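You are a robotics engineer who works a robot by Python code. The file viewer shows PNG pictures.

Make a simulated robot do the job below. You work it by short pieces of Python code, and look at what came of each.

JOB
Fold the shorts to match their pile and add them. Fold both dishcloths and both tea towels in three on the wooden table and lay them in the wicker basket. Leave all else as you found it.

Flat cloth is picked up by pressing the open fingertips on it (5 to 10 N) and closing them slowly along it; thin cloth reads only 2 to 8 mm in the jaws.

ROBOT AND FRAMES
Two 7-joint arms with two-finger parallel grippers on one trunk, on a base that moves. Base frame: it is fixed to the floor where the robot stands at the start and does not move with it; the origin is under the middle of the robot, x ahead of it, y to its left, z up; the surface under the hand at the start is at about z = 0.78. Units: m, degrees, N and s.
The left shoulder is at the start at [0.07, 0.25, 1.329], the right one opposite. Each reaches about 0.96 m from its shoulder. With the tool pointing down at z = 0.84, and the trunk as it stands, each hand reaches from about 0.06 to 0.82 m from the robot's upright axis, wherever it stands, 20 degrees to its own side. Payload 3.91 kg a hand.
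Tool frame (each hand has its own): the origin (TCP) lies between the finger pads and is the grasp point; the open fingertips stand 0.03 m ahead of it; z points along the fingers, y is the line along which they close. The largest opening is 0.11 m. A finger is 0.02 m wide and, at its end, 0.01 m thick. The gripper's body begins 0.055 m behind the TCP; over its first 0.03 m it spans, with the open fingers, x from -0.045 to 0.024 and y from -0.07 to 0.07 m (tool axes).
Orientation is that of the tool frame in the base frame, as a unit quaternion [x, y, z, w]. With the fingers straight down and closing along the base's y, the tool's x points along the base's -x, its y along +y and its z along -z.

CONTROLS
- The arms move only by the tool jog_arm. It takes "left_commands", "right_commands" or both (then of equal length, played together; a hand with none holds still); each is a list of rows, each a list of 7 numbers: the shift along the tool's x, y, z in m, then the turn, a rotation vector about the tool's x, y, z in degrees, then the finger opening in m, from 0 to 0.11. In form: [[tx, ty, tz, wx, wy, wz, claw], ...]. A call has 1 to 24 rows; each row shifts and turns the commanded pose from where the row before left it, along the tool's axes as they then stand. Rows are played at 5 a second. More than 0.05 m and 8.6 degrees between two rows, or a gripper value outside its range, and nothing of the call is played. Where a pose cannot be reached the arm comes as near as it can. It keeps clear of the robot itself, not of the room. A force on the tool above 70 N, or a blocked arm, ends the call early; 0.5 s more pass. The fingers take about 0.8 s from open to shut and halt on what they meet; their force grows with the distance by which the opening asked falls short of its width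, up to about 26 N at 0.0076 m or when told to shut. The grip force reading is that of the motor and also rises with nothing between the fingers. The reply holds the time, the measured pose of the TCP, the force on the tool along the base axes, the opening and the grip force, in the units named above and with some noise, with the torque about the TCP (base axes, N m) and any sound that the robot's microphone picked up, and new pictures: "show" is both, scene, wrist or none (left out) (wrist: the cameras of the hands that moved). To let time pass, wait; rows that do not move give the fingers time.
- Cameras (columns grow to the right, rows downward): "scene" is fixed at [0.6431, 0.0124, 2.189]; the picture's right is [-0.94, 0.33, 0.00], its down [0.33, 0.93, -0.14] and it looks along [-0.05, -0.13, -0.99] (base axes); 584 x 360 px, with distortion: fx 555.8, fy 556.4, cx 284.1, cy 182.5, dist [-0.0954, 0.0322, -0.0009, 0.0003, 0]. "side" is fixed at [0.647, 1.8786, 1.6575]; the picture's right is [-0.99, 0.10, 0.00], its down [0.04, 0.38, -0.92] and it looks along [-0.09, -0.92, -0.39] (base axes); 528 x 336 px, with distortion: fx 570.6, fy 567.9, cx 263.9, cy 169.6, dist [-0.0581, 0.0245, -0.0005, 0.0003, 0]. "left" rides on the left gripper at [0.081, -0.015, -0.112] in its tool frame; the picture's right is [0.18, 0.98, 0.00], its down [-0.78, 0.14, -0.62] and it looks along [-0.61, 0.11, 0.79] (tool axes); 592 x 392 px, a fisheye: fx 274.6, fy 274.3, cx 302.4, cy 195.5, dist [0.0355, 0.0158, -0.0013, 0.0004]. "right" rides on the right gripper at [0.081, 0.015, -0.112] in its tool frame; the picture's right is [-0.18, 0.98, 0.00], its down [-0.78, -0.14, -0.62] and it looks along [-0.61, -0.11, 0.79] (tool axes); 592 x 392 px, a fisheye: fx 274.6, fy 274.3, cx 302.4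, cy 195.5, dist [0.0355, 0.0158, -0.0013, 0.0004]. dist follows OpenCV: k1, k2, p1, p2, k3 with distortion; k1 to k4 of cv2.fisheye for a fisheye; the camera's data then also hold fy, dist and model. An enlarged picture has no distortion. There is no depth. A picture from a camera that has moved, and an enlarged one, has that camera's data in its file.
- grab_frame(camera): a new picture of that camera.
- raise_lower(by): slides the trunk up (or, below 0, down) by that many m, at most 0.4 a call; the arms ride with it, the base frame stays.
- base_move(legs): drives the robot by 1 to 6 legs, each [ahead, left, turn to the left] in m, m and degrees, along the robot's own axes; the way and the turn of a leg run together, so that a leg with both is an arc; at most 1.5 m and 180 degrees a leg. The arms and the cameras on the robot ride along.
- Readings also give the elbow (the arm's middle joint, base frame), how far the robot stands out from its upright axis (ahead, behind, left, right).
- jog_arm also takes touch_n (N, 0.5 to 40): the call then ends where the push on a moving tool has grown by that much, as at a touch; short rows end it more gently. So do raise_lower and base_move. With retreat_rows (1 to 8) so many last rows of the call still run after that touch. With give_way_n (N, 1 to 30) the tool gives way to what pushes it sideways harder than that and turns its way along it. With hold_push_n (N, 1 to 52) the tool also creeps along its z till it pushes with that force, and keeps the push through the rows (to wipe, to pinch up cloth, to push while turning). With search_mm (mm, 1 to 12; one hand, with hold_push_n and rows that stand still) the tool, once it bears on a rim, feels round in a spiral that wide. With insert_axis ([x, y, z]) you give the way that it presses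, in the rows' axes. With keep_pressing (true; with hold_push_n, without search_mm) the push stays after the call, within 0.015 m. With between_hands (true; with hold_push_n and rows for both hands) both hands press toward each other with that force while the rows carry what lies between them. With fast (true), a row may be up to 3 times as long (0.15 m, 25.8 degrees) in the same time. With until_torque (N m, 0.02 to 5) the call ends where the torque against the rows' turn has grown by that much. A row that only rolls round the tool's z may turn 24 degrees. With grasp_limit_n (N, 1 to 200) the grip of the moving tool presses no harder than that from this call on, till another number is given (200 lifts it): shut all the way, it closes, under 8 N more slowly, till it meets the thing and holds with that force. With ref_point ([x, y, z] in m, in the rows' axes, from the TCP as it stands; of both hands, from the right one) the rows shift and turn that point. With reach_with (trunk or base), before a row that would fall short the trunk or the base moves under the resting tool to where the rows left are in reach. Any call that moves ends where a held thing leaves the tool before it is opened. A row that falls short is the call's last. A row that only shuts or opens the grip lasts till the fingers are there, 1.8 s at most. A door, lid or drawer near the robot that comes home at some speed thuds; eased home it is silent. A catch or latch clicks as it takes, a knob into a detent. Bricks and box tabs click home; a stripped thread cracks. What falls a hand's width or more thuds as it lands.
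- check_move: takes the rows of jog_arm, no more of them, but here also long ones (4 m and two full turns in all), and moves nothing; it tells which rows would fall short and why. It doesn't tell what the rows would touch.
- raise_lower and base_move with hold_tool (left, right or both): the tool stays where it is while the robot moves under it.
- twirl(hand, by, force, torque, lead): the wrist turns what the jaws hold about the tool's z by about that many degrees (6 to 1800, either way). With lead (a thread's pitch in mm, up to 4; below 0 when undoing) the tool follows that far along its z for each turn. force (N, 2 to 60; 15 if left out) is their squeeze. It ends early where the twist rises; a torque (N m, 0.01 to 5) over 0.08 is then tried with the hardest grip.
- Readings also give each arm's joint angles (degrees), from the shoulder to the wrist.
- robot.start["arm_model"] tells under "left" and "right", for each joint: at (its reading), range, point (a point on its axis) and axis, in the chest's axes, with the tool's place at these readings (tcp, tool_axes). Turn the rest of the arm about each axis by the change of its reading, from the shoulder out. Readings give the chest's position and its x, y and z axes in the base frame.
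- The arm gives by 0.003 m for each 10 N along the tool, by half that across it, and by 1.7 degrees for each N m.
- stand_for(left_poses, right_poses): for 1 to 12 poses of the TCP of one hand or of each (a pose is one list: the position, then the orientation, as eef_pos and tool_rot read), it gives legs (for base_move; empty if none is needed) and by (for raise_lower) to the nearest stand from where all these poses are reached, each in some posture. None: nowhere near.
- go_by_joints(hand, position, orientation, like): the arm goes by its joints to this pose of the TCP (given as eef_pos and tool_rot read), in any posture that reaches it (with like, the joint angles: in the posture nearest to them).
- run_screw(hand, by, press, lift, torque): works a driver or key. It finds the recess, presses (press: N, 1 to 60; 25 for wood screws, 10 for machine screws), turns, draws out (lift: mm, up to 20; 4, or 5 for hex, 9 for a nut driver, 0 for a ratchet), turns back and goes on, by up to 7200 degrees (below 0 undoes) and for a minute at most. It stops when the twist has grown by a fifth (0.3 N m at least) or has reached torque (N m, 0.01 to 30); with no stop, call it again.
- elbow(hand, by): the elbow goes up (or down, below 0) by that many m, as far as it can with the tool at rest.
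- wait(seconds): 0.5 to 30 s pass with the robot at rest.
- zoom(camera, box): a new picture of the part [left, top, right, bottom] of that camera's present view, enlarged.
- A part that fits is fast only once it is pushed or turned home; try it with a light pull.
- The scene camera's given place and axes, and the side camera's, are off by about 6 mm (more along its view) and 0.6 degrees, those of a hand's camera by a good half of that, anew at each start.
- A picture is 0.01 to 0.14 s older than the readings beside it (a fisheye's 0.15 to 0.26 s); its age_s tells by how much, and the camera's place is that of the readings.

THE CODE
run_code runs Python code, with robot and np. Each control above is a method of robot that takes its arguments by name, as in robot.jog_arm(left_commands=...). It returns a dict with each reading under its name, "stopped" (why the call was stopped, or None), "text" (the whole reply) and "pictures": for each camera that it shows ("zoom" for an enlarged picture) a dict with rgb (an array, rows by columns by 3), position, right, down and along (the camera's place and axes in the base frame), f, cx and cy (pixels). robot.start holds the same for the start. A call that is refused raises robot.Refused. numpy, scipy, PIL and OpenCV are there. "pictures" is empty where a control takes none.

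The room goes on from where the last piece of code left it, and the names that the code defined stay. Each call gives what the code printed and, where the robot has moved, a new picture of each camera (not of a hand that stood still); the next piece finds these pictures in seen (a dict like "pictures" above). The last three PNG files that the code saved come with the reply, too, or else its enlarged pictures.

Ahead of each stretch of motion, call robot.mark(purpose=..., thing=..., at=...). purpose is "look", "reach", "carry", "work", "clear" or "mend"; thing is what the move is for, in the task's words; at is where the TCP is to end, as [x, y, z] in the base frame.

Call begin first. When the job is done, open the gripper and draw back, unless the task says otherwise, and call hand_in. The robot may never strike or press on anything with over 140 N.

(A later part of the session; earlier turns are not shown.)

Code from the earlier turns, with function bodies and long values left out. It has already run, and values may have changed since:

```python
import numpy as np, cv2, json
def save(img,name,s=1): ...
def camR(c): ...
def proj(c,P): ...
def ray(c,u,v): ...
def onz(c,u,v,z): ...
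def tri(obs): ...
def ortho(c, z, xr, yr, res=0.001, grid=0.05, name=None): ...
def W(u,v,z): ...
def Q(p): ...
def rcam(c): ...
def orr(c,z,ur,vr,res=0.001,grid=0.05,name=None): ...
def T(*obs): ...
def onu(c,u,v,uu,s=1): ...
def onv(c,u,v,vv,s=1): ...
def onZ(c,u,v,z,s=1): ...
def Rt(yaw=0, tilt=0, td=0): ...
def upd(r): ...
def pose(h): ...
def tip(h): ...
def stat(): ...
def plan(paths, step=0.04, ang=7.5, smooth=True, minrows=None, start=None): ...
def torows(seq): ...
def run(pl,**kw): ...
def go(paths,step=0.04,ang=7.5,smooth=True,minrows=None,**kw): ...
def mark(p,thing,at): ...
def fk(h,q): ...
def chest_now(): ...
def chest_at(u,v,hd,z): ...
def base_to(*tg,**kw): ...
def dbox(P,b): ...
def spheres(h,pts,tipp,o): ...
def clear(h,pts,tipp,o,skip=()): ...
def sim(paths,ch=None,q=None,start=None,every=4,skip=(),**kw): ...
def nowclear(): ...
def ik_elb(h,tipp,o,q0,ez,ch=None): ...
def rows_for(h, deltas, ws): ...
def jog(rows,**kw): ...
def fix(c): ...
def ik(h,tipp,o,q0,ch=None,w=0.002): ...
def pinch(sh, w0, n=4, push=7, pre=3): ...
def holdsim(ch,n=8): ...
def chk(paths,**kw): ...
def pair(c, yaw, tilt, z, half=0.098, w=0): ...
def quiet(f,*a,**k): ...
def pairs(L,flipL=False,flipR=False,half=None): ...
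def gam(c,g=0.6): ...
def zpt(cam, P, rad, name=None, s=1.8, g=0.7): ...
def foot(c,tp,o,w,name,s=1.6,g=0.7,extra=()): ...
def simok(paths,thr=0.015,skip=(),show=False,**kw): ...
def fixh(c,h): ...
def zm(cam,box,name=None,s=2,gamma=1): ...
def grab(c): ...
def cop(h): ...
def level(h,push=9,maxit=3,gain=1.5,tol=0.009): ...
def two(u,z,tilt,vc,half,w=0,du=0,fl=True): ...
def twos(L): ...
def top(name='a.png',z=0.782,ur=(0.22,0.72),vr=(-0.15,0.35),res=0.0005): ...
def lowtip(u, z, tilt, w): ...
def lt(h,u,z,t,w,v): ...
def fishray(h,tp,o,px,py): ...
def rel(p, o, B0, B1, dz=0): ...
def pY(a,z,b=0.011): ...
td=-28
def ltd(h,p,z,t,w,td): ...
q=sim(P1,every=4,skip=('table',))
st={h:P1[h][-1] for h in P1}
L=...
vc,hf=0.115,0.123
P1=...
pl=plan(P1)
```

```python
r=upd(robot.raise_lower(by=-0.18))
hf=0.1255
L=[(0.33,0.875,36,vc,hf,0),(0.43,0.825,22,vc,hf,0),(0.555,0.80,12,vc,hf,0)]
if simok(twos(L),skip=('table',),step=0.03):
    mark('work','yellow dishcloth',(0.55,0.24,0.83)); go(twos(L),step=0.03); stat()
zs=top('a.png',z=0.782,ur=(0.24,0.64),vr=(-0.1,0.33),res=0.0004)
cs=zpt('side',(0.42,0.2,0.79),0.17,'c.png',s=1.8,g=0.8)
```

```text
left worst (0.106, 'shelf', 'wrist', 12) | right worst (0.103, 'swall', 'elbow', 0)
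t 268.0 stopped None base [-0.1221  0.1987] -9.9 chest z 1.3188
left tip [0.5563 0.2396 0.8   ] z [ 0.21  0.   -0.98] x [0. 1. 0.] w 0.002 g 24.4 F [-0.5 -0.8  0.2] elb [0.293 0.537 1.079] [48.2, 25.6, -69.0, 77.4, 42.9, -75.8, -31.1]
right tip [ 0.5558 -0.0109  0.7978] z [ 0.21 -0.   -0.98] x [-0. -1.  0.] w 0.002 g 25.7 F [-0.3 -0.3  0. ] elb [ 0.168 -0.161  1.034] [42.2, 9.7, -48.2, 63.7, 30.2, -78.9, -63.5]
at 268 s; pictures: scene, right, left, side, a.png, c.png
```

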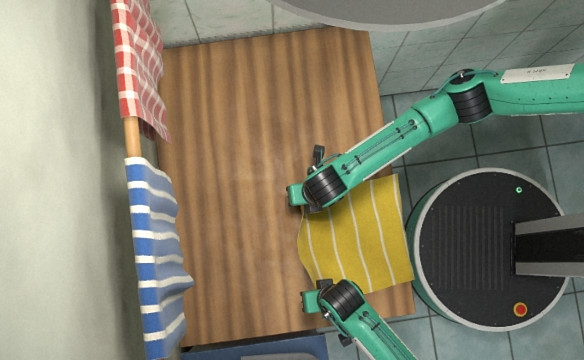

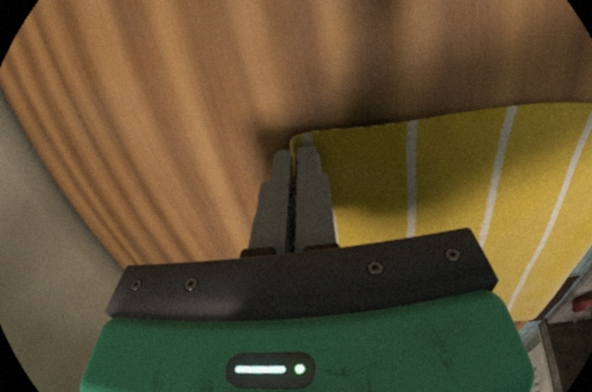

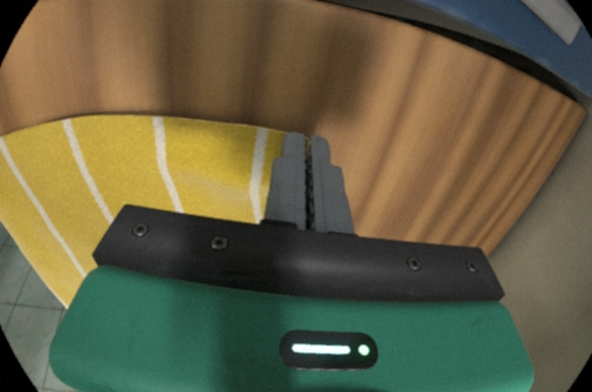

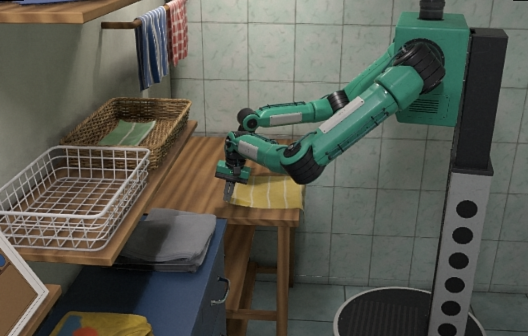

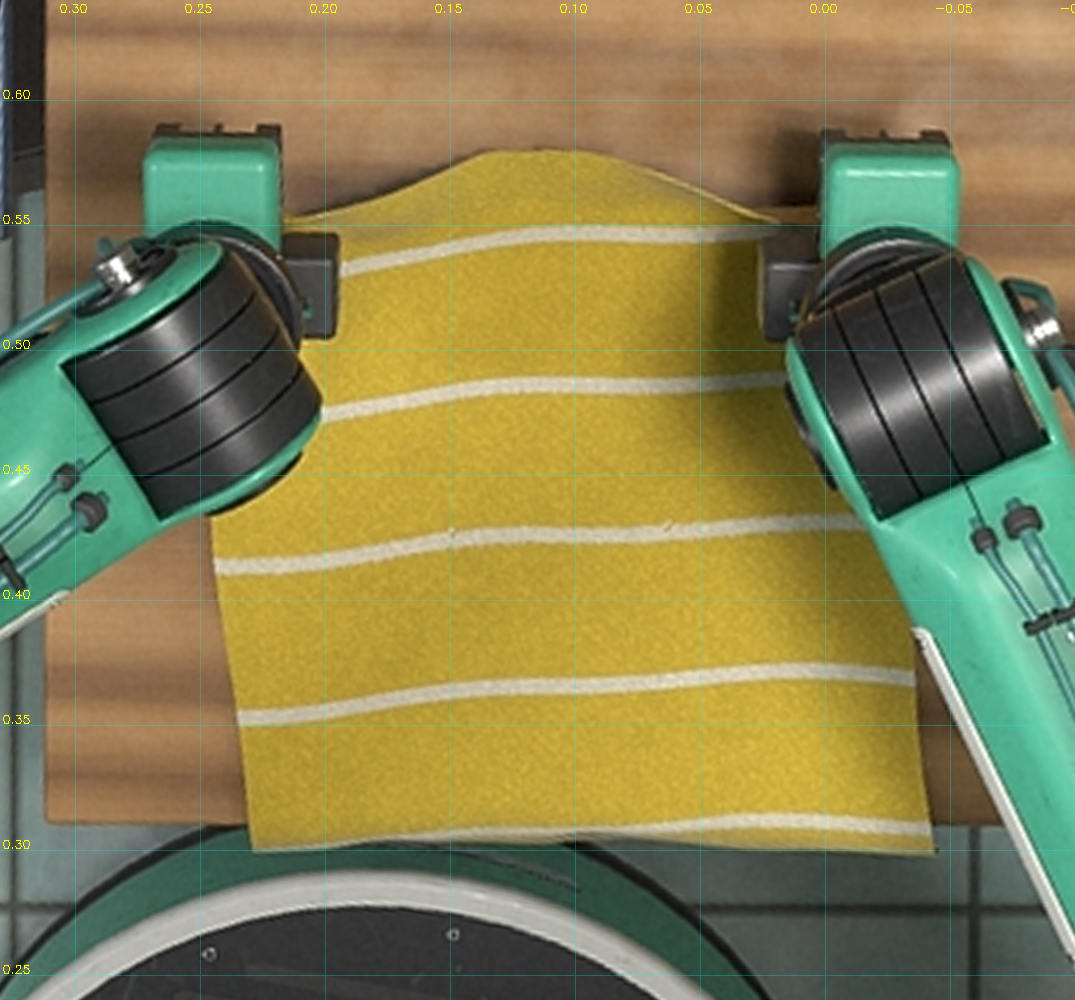

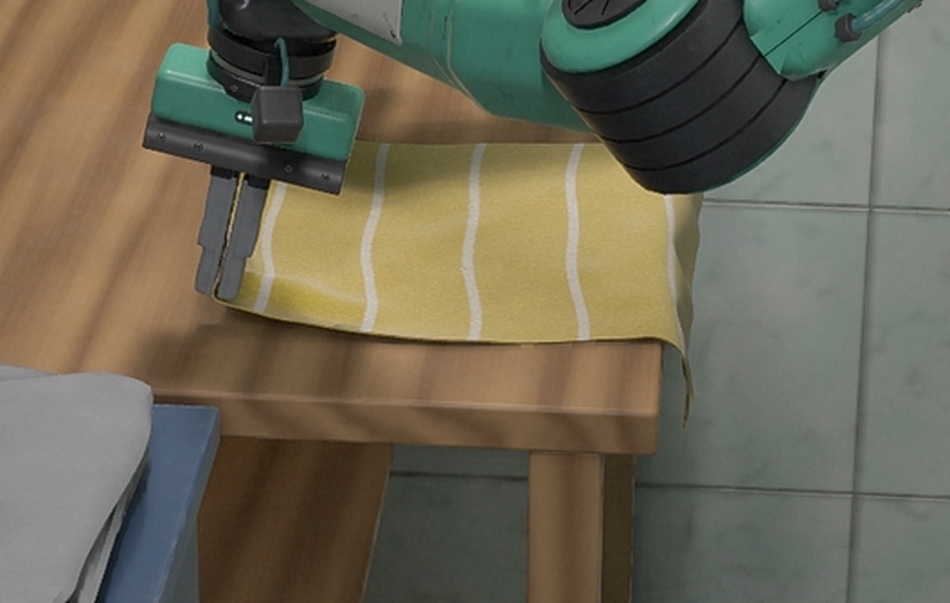

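```python
hf=0.127; vc=0.113
L=[(0.578,0.80,10,vc,hf,0,0.008)]
go(twos(L),step=0.012)
zs=top('b.png',z=0.782,ur=(0.24,0.64),vr=(-0.1,0.33),res=0.0004)
L=[(0.566,0.828,14,vc,hf,0,0.007),(0.536,0.853,22,vc,hf,0,0.004),(0.495,0.862,30,vc,hf,0,0.0),(0.455,0.85,37,vc,hf,0,-0.004),(0.427,0.822,42,vc,hf,0,-0.006)]
print(simok(twos(L),skip=('table',),step=0.02))
```

```text
left worst (0.081, 'shelf', 'wrist', 0) | right worst (0.153, 'swall', 'elbow', 14)
True
at 270 s; pictures: scene, right, left, side, b.png
```

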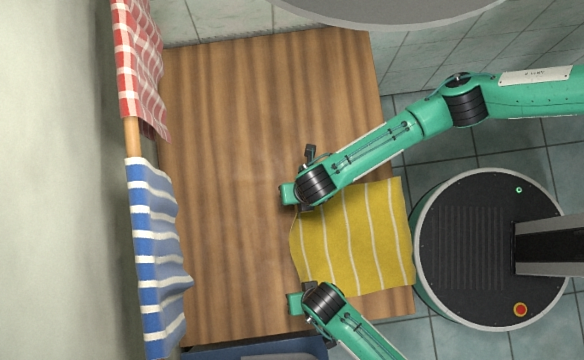

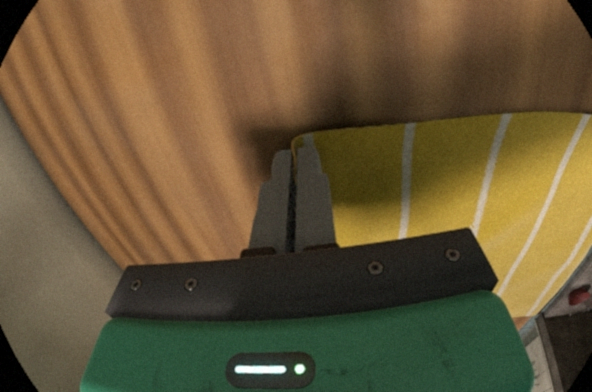

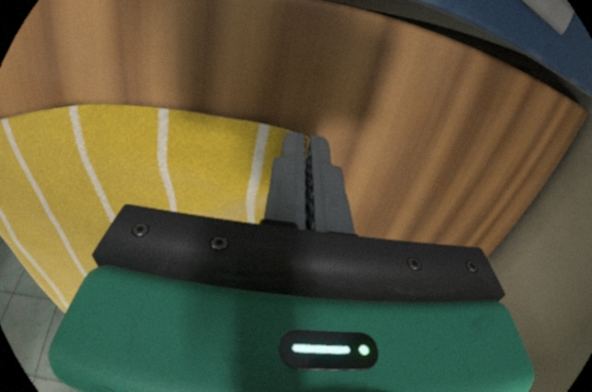

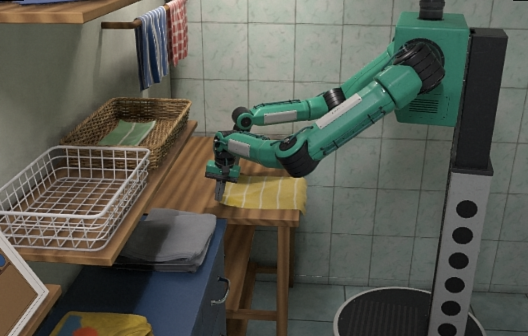

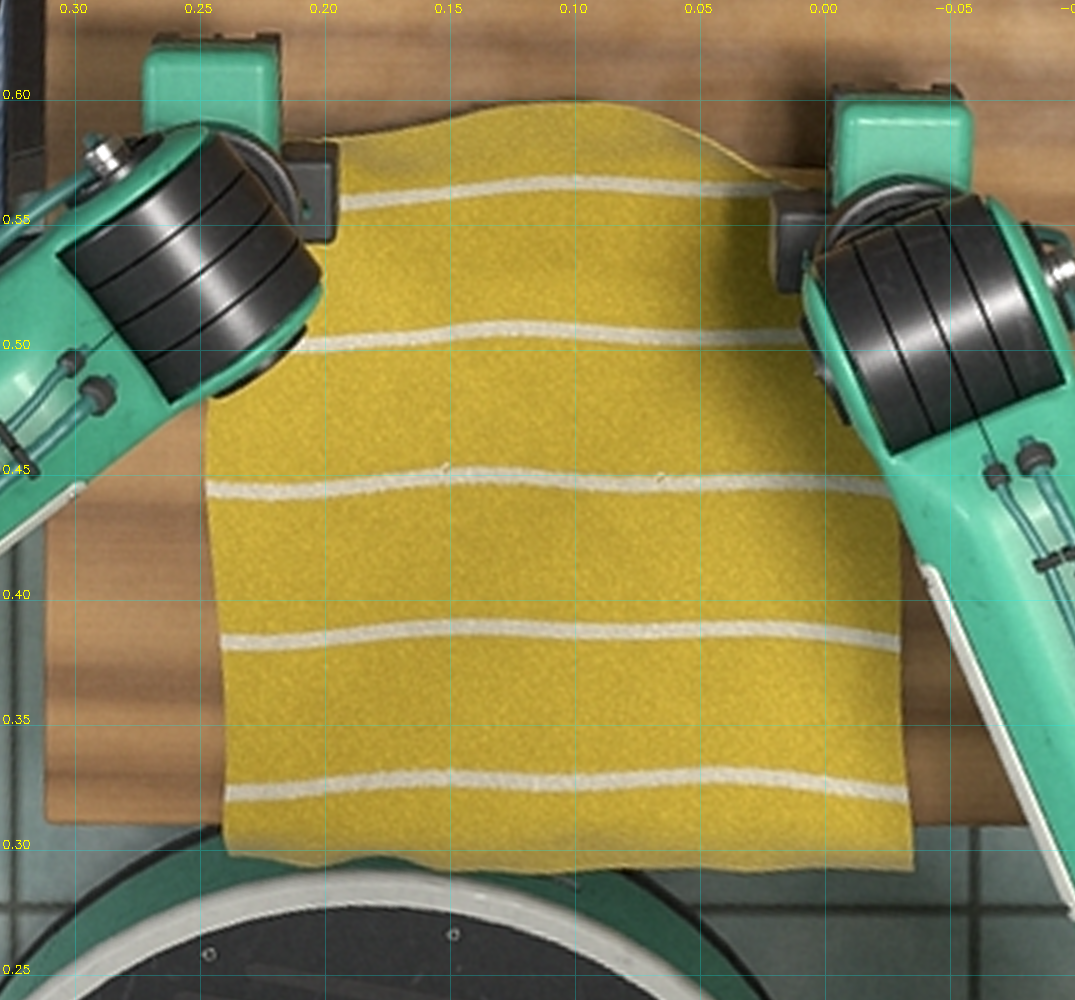

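```python
L=[(0.566,0.828,14,vc,hf,0,0.007),(0.536,0.853,22,vc-0.001,hf,0,0.004),(0.495,0.862,30,vc-0.003,hf,0,0.0),(0.455,0.85,37,vc-0.005,hf,0,-0.004),(0.425,0.82,42,vc-0.006,hf,0,-0.006)]
mark('work','yellow dishcloth',(0.385,0.234,0.815)); go(twos(L),step=0.02); stat()
zs=top('a.png',z=0.782,ur=(0.24,0.6),vr=(-0.1,0.33),res=0.0004)
cs=zpt('side',(0.42,0.2,0.79),0.13,'c.png',s=1.8,g=0.8)
```

```text
t 272.8 stopped None base [-0.1221  0.1987] -9.9 chest z 1.3189
left tip [0.419  0.2339 0.8198] z [ 0.67 -0.01 -0.74] x [ 0.  1. -0.] w 0.002 g 24.1 F [-1.5 -0.9 -0.1] elb [0.224 0.6   1.039] [35.1, 33.6, -81.0, 109.6, -2.6, -81.7, 0.6]
right tip [ 0.4312 -0.0201  0.8202] z [ 0.67  0.   -0.74] x [ 0. -1. -0.] w 0.002 g 26.1 F [0.3 0.4 0. ] elb [-0.007 -0.253  0.979] [17.3, 27.9, -49.6, 104.3, 2.1, -62.5, -43.5]
at 273 s; pictures: scene, right, left, side, a.png, c.png
```

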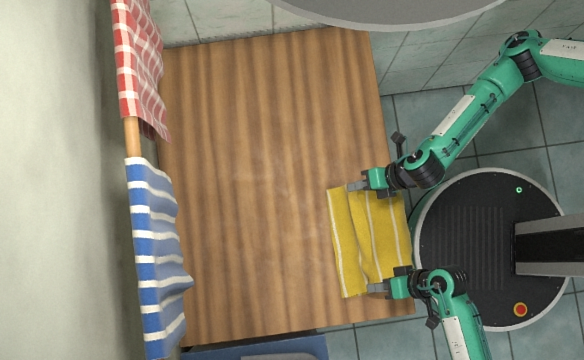

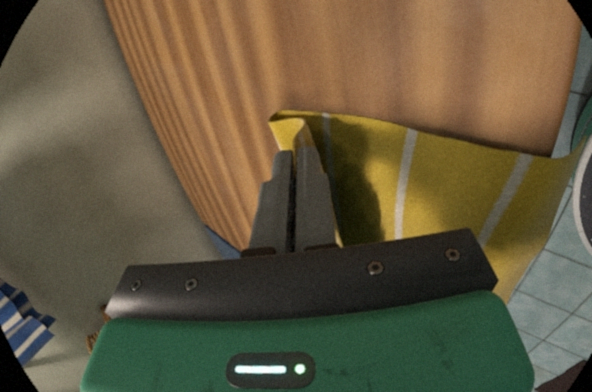

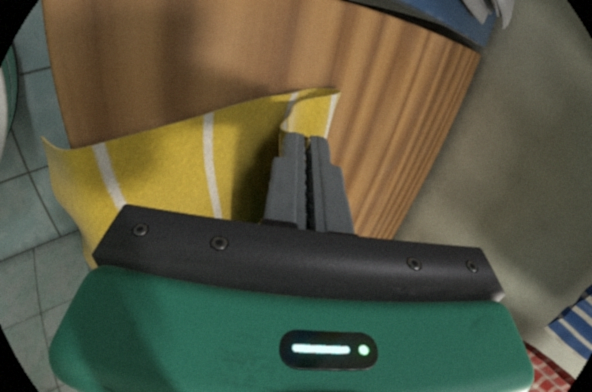

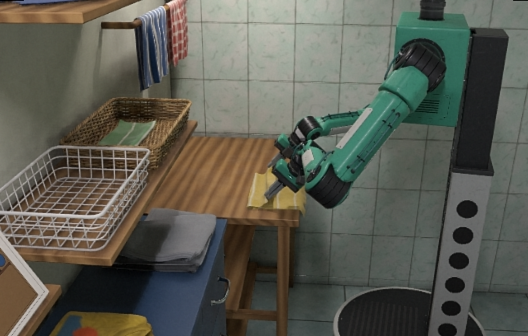

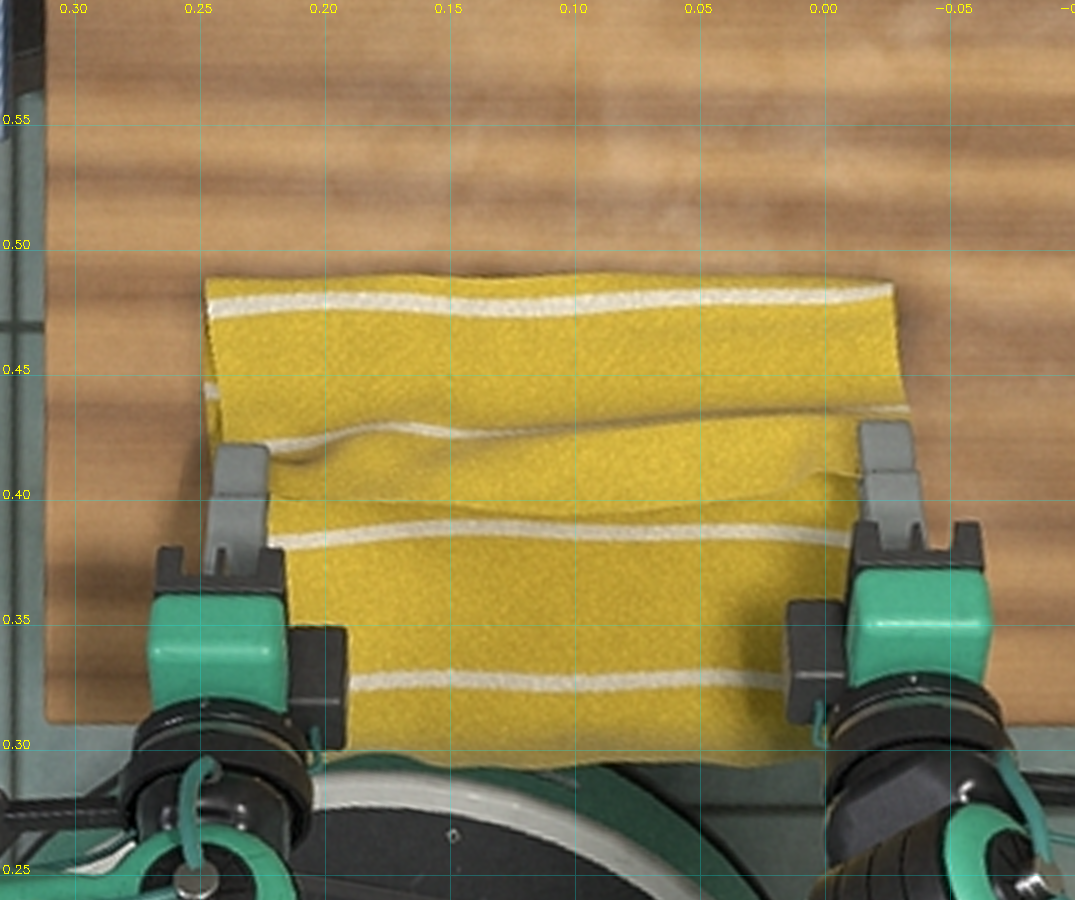

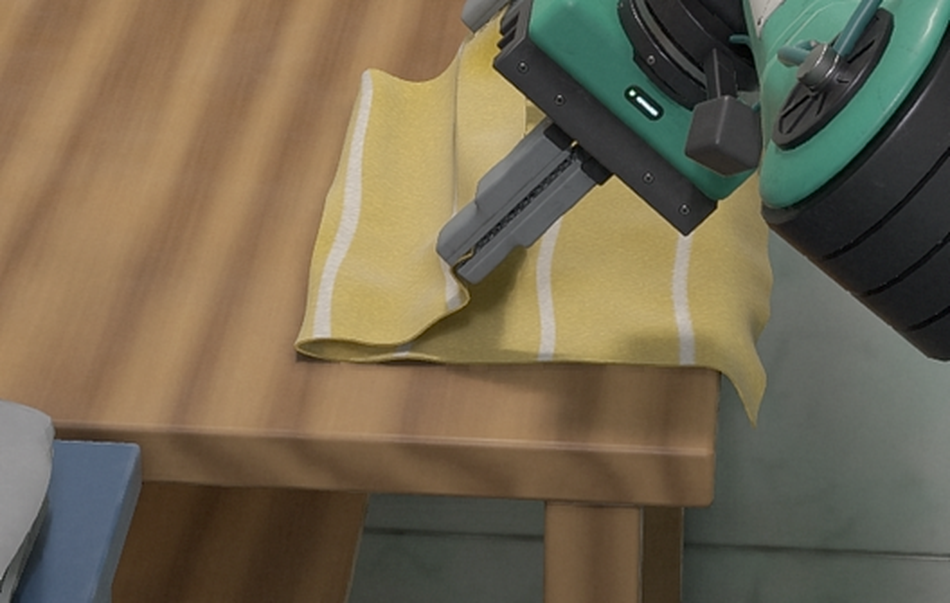

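```python
def two2(u,z,t,v,hf,w=0,du=0,dz=0):
    return ((u+du,v+hf,z+dz),Rt(-90,t),w),((u-du,v-hf,z-dz),Rt(90,t),w)
def tw(L): x=[two2(*a) for a in L]; return {'left':[a[0] for a in x],'right':[a[1] for a in x]}
v2=vc-0.005
L=[(0.47,0.855,34,v2,hf,0,-0.002,0.004),(0.512,0.853,26,v2,hf,0,0.0,0.006),(0.478,0.835,34,v2,hf,0,-0.002,0.004),(0.447,0.810,42,v2,hf,0,-0.005,0.001),(0.424,0.798,44,v2,hf,0,-0.0065,0)]
if simok(tw(L),skip=('table',),step=0.02):
    mark('mend','yellow dishcloth',(0.397,0.235,0.82)); go(tw(L),step=0.018); stat()
zs=top('a.png',z=0.782,ur=(0.24,0.6),vr=(-0.1,0.33),res=0.0004)
cs=zpt('side',(0.42,0.2,0.79),0.13,'c.png',s=1.8,g=0.8)
```

```text
left worst (0.153, 'shelf', 'body', 7) | right worst (0.148, 'swall', 'elbow', 0)
t 276.5 stopped None base [-0.1221  0.1987] -9.9 chest z 1.3201
left tip [0.4176 0.2352 0.7982] z [ 0.69 -0.   -0.72] x [ 0.  1. -0.] w 0.002 g 24.3 F [-0.8 -1.   0. ] elb [0.215 0.596 1.032] [33.4, 32.8, -82.1, 106.4, -6.7, -79.6, 2.4]
right tip [ 0.4302 -0.0193  0.7982] z [ 0.69 -0.   -0.72] x [ 0.   -1.    0.01] w 0.002 g 26.1 F [ 0.5 -0.   0.3] elb [-0.02  -0.243  0.972] [14.9, 26.8, -49.3, 101.3, -2.4, -57.6, -42.5]
at 277 s; pictures: scene, right, left, side, a.png, c.png
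```

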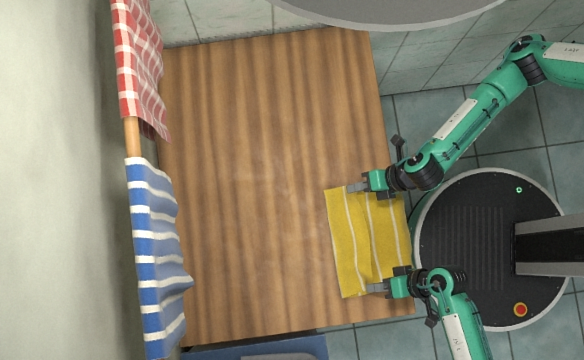

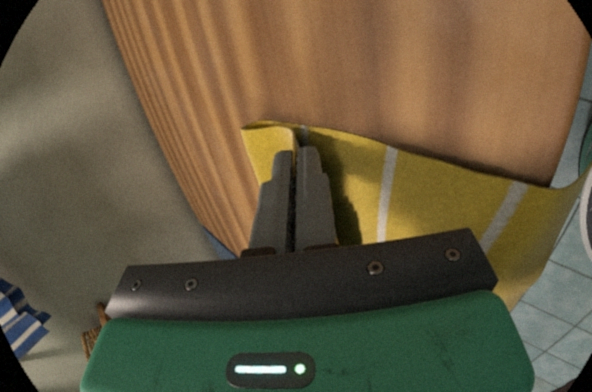

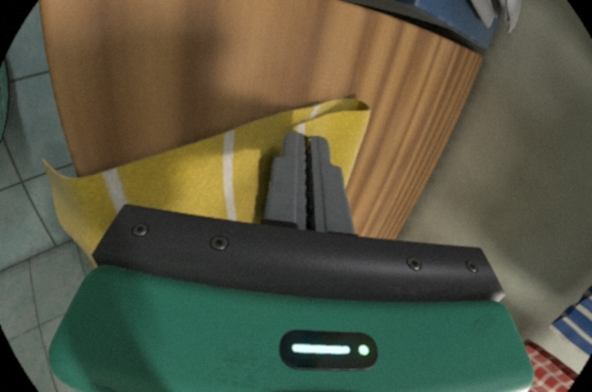

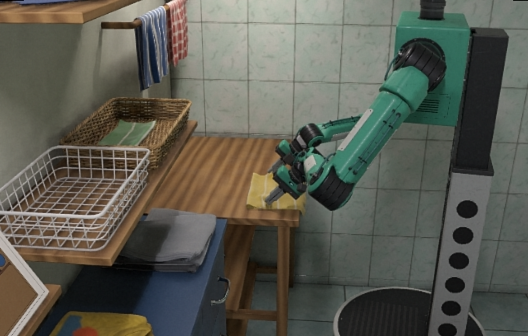

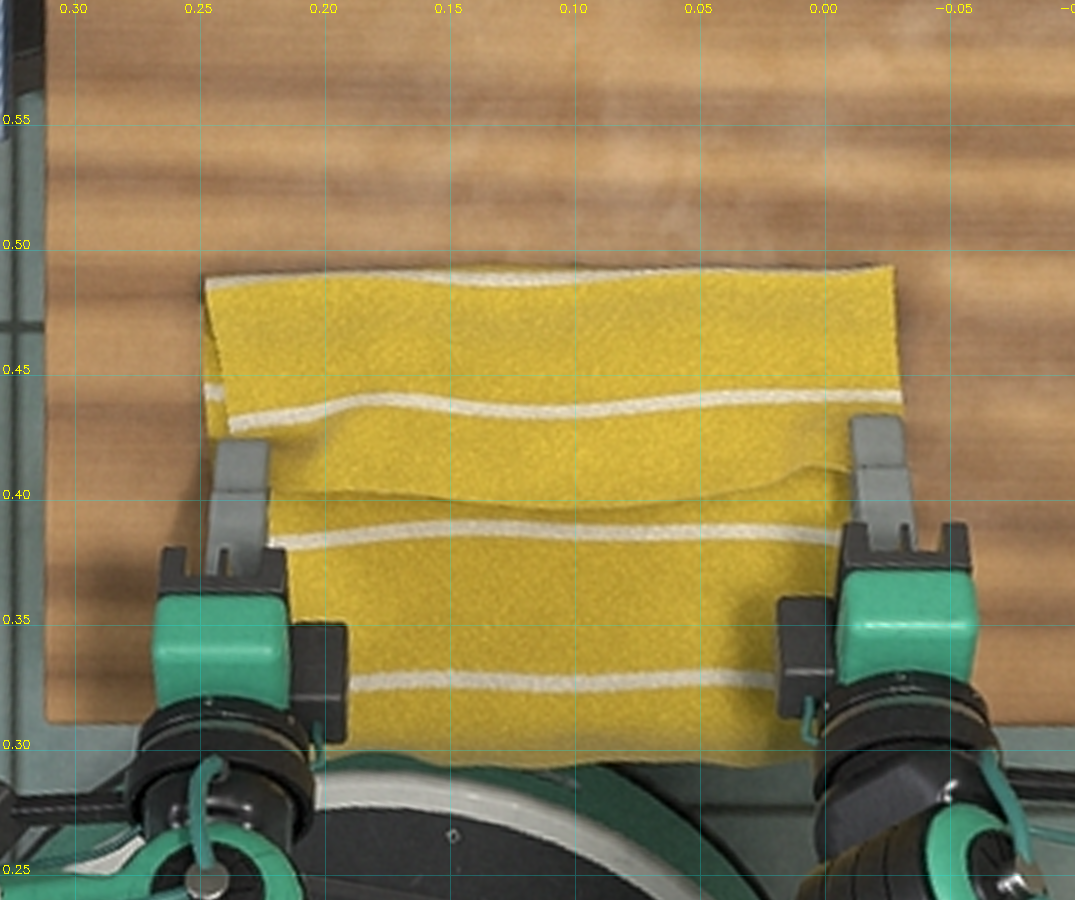

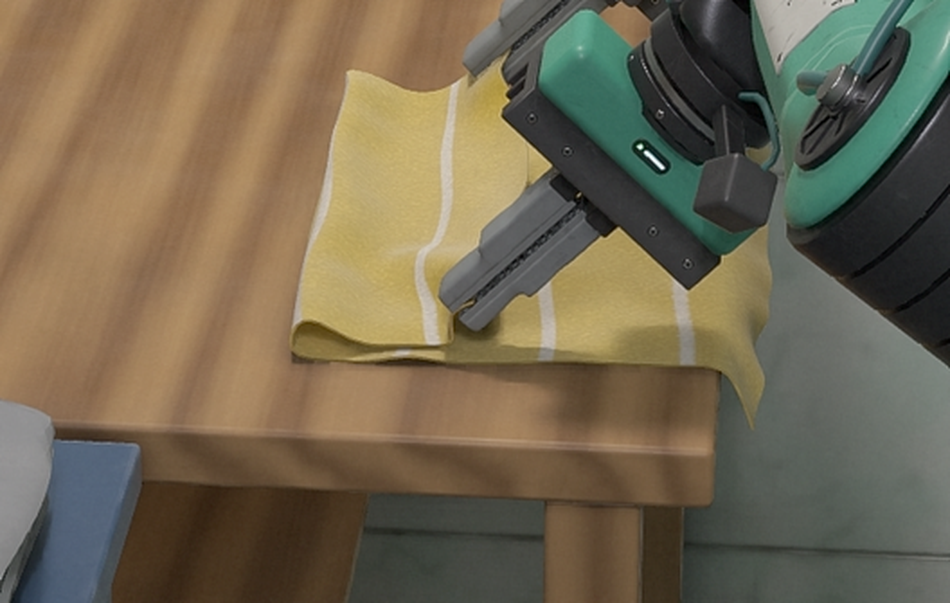

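```python
v2=vc-0.002
L=[(0.4155,0.793,44,v2,hf,0,-0.008,0),(0.414,0.797,44,v2,hf,0.014,-0.008,0),(0.385,0.805,46,v2,hf,0.02,-0.006,0),(0.36,0.825,50,v2,hf,0.03,-0.004,0)]
if simok(tw(L),skip=('table',),step=0.02):
    mark('work','yellow dishcloth',(0.387,0.238,0.815)); go(tw(L[:2]),step=0.008,minrows=[2,2])
    mark('clear','yellow dishcloth',(0.335,0.238,0.845)); go(tw(L[2:]),step=0.012); stat()
zs=top('a.png',z=0.782,ur=(0.24,0.6),vr=(-0.1,0.33),res=0.0004)
cs=zpt('side',(0.40,0.2,0.79),0.13,'c.png',s=1.8,g=0.8)
```

```text
left worst (0.196, 'cab', 'body', 0) | right worst (0.14, 'swall', 'elbow', 6)
t 279.7 stopped None base [-0.1221  0.1987] -9.9 chest z 1.319
left tip [0.3565 0.2381 0.8254] z [ 0.76  0.   -0.65] x [-0.  1. -0.] w 0.03 g 0.1 F [-1.2 -1.5  0. ] elb [0.193 0.605 1.021] [29.4, 33.8, -86.0, 115.4, -18.0, -88.5, 6.3]
right tip [ 0.3628 -0.0158  0.8248] z [ 0.76 -0.   -0.65] x [-0. -1.  0.] w 0.0302 g 0.0 F [ 0.7 -0.2  0.1] elb [-0.086 -0.259  0.972] [4.9, 31.2, -48.3, 113.5, -13.9, -57.5, -36.8]
at 280 s; pictures: scene, right, left, side, a.png, c.png
```

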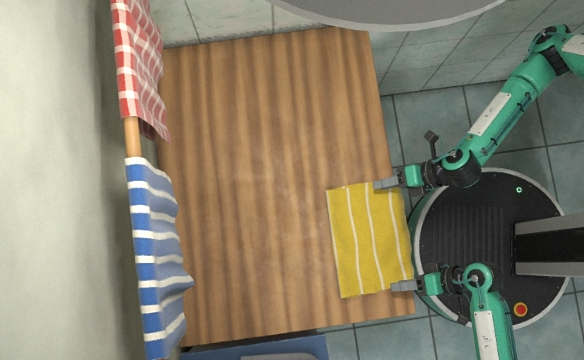

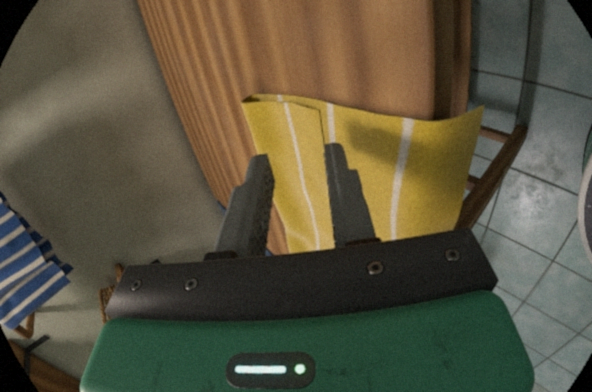

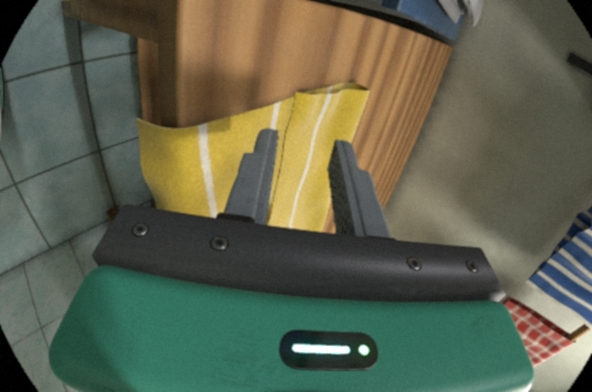

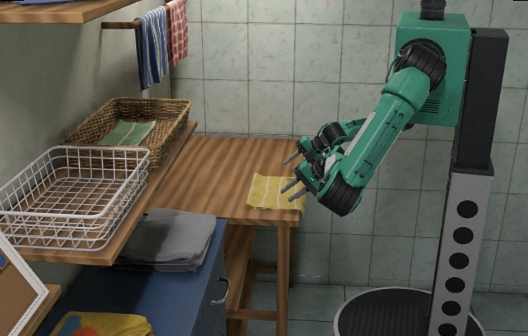

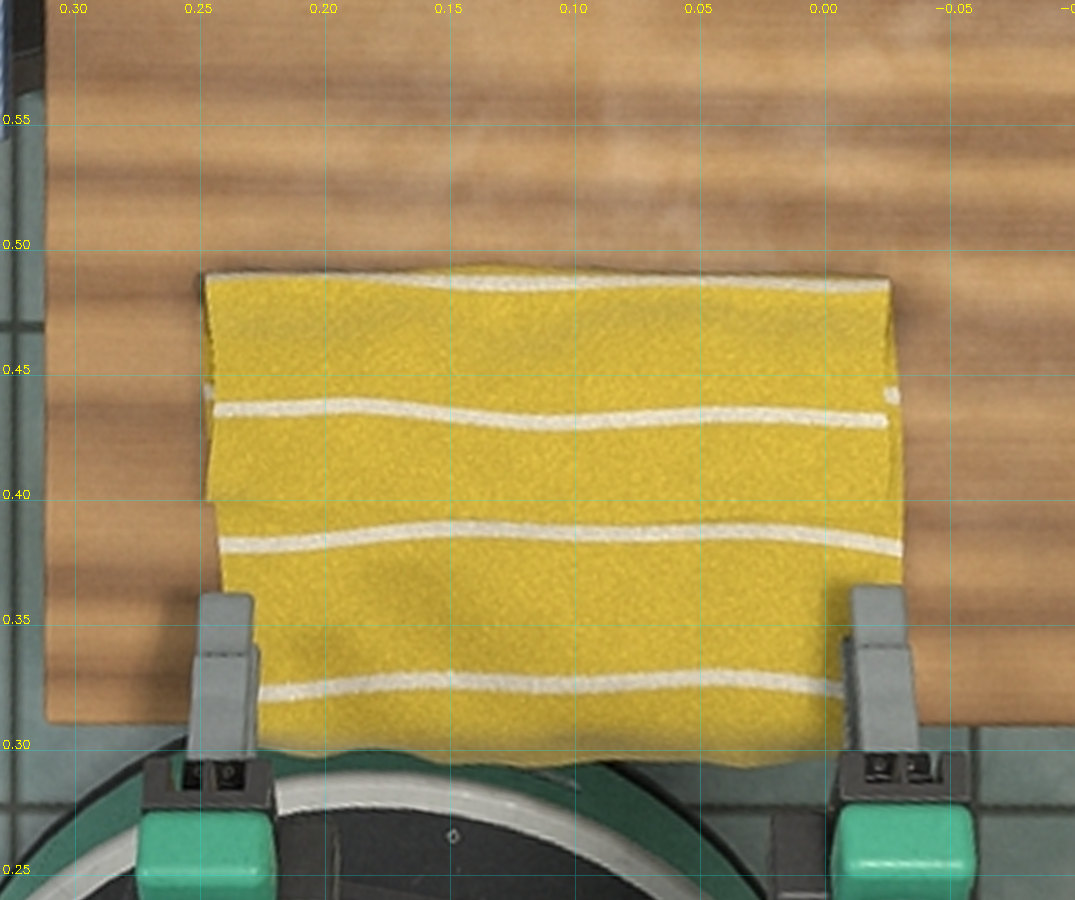

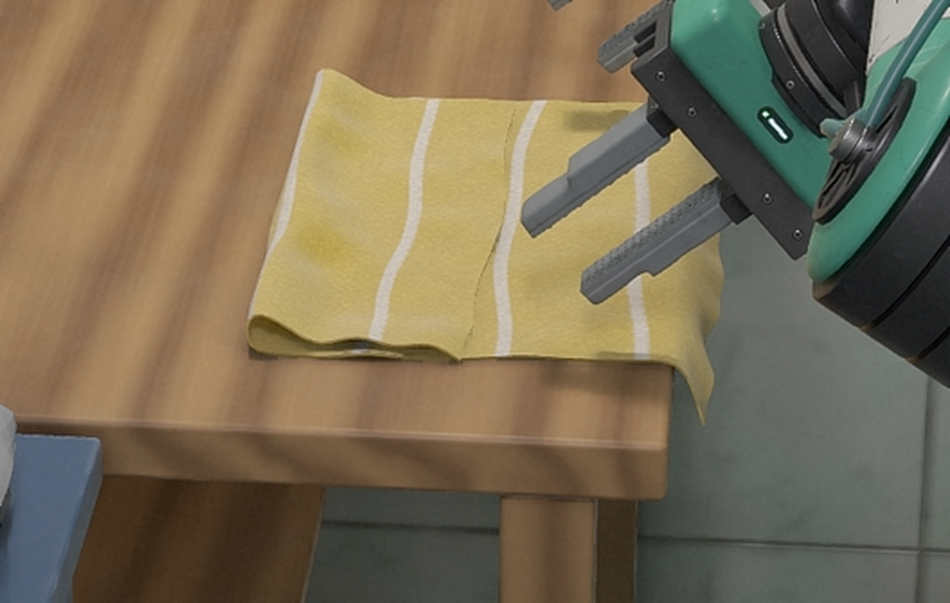

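```python
vc,hf=0.1015,0.1275
P=twos([(0.295,0.818,68,vc+0.003,hf,0.045),(0.268,0.79,88,vc,hf,0.06),(0.272,0.763,100,vc,hf,0.06)])
if simok(P,skip=('table',)):
    mark('reach','yellow dishcloth',(0.257,0.229,0.785)); go(P); stat()
cl=grab('left'); cr=grab('right')
save(255*(np.hstack([cl['rgb'][:260,180:420],cr['rgb'][:260,180:420]])/255.)**0.6,'b.png',2.2)
cs=zpt('side',(0.29,0.22,0.77),0.07,'a.png',s=1.8,g=0.7)
zs=top('c.png',z=0.76,ur=(0.18,0.42),vr=(-0.08,0.33),res=0.0004)
```

```text
left worst (0.263, 'cab', 'body', 0) | right worst (0.139, 'swall', 'elbow', 1)
t 281.9 stopped None base [-0.1221  0.1987] -9.9 chest z 1.3193
left tip [0.271  0.2286 0.7631] z [ 0.98 -0.    0.17] x [0. 1. 0.] w 0.0599 g 0.1 F [-1.4 -1.   0.1] elb [0.083 0.529 0.942] [11.2, 19.0, -93.2, 76.1, -83.2, -100.7, 31.6]
right tip [ 0.2721 -0.0258  0.763 ] z [ 0.98 -0.    0.18] x [-0. -1. -0.] w 0.0596 g 0.1 F [1.  0.1 0.4] elb [-0.171 -0.207  0.955] [-9.8, 25.3, -50.9, 80.2, -123.7, -59.1, 53.0]
at 282 s; pictures: scene, right, left, side, b.png, a.png, c.png
```

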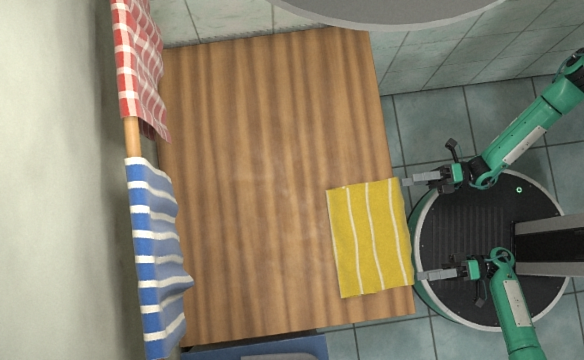

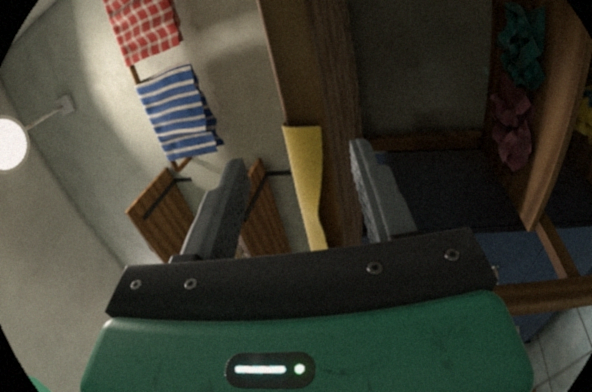

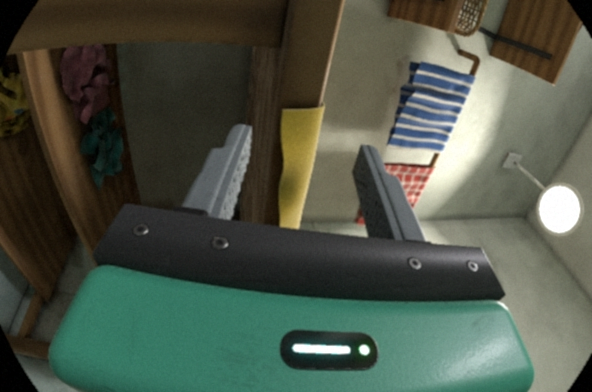

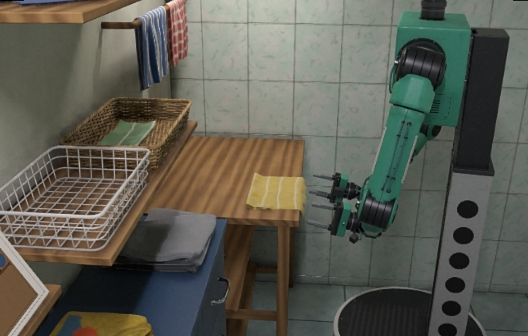

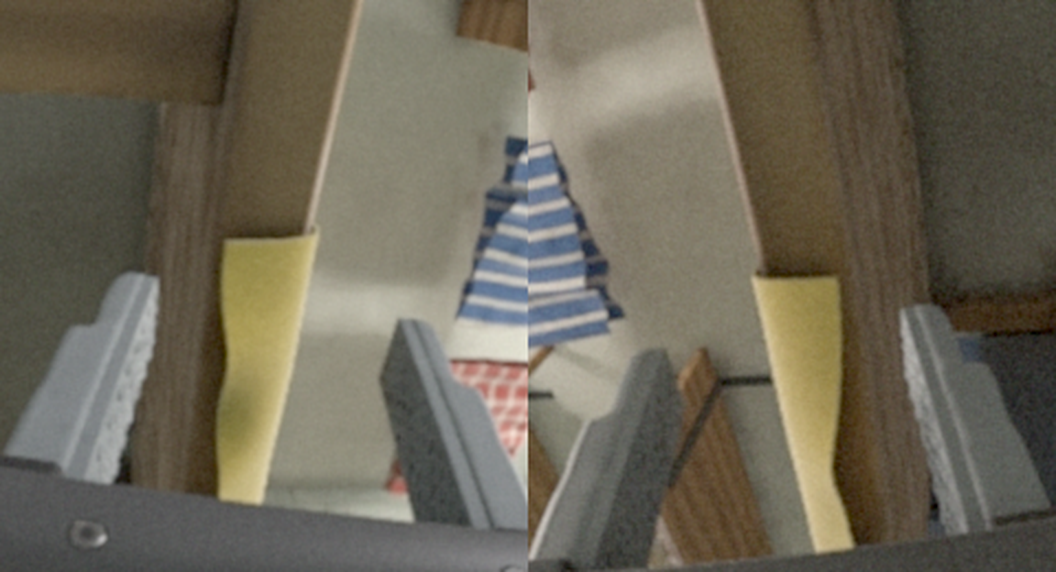

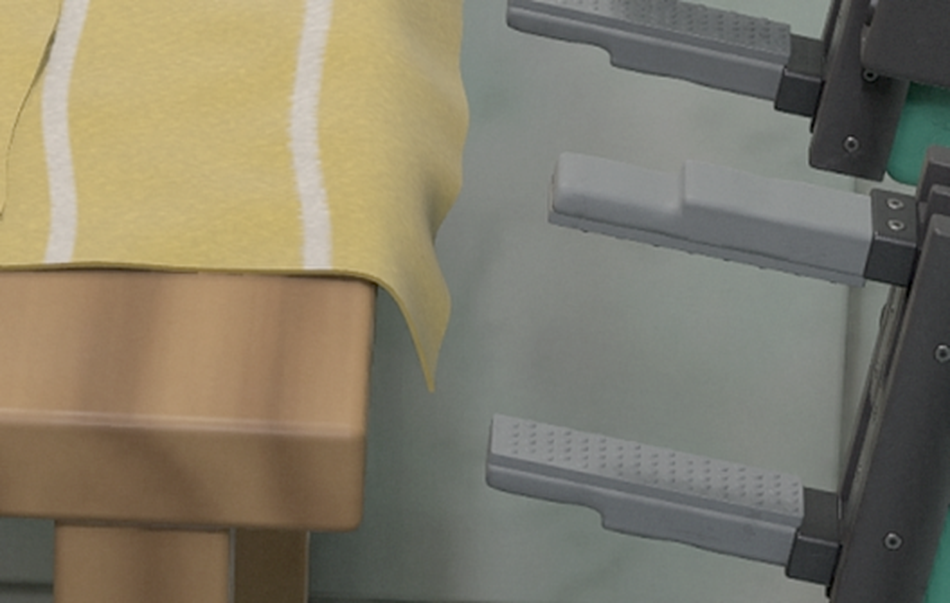

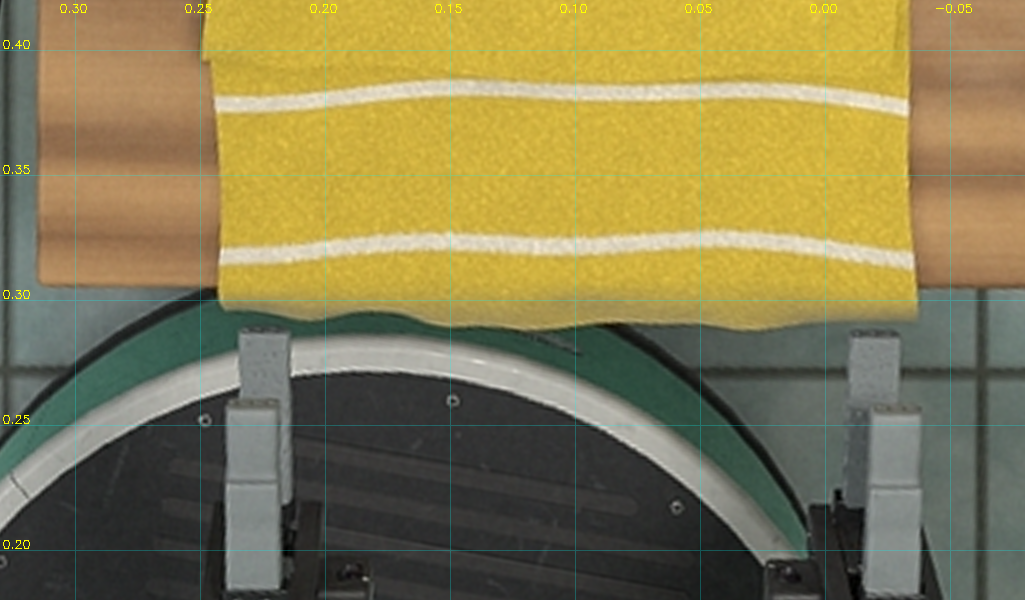

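```python
L=[(*lowtip(u,z,t,w),t,vc,hf,w) for u,z,t,w in [(0.300,0.738,100,0.06),(0.3005,0.749,100,0.06),(0.296,0.757,100,0.06),(0.292,0.765,100,0.058),(0.289,0.772,100,0.052),(0.288,0.779,98,0.04),(0.290,0.783,95,0.02),(0.291,0.785,95,0.0),(0.291,0.785,95,0.0)]]
mark('reach','yellow dishcloth',(0.261,0.229,0.783)); go(twos(L),step=[0.018]+[0.008]*8,minrows=[2,2,1,1,1,2,2,2,1]); stat()
zs=top('a.png',z=0.782,ur=(0.2,0.55),vr=(-0.08,0.33),res=0.0004)
cs=zpt('side',(0.29,0.22,0.78),0.07,'b.png',s=1.8,g=0.7)
```

```text
t 285.1 stopped None base [-0.1221  0.1987] -9.9 chest z 1.3198
left tip [0.292  0.2285 0.7854] z [ 1.   -0.    0.09] x [0. 1. 0.] w 0.002 g 26.4 F [-1.3 -1.3  0. ] elb [0.093 0.549 0.951] [12.3, 22.3, -90.9, 84.7, -79.4, -96.4, 26.7]
right tip [ 0.2911 -0.0257  0.7851] z [ 1.   -0.    0.08] x [-0. -1. -0.] w 0.002 g 25.8 F [1.  0.2 0.7] elb [-0.183 -0.213  0.96 ] [-11.7, 26.5, -46.9, 89.0, -116.7, -48.9, 44.8]
at 285 s; pictures: scene, right, left, side, a.png, b.png
```

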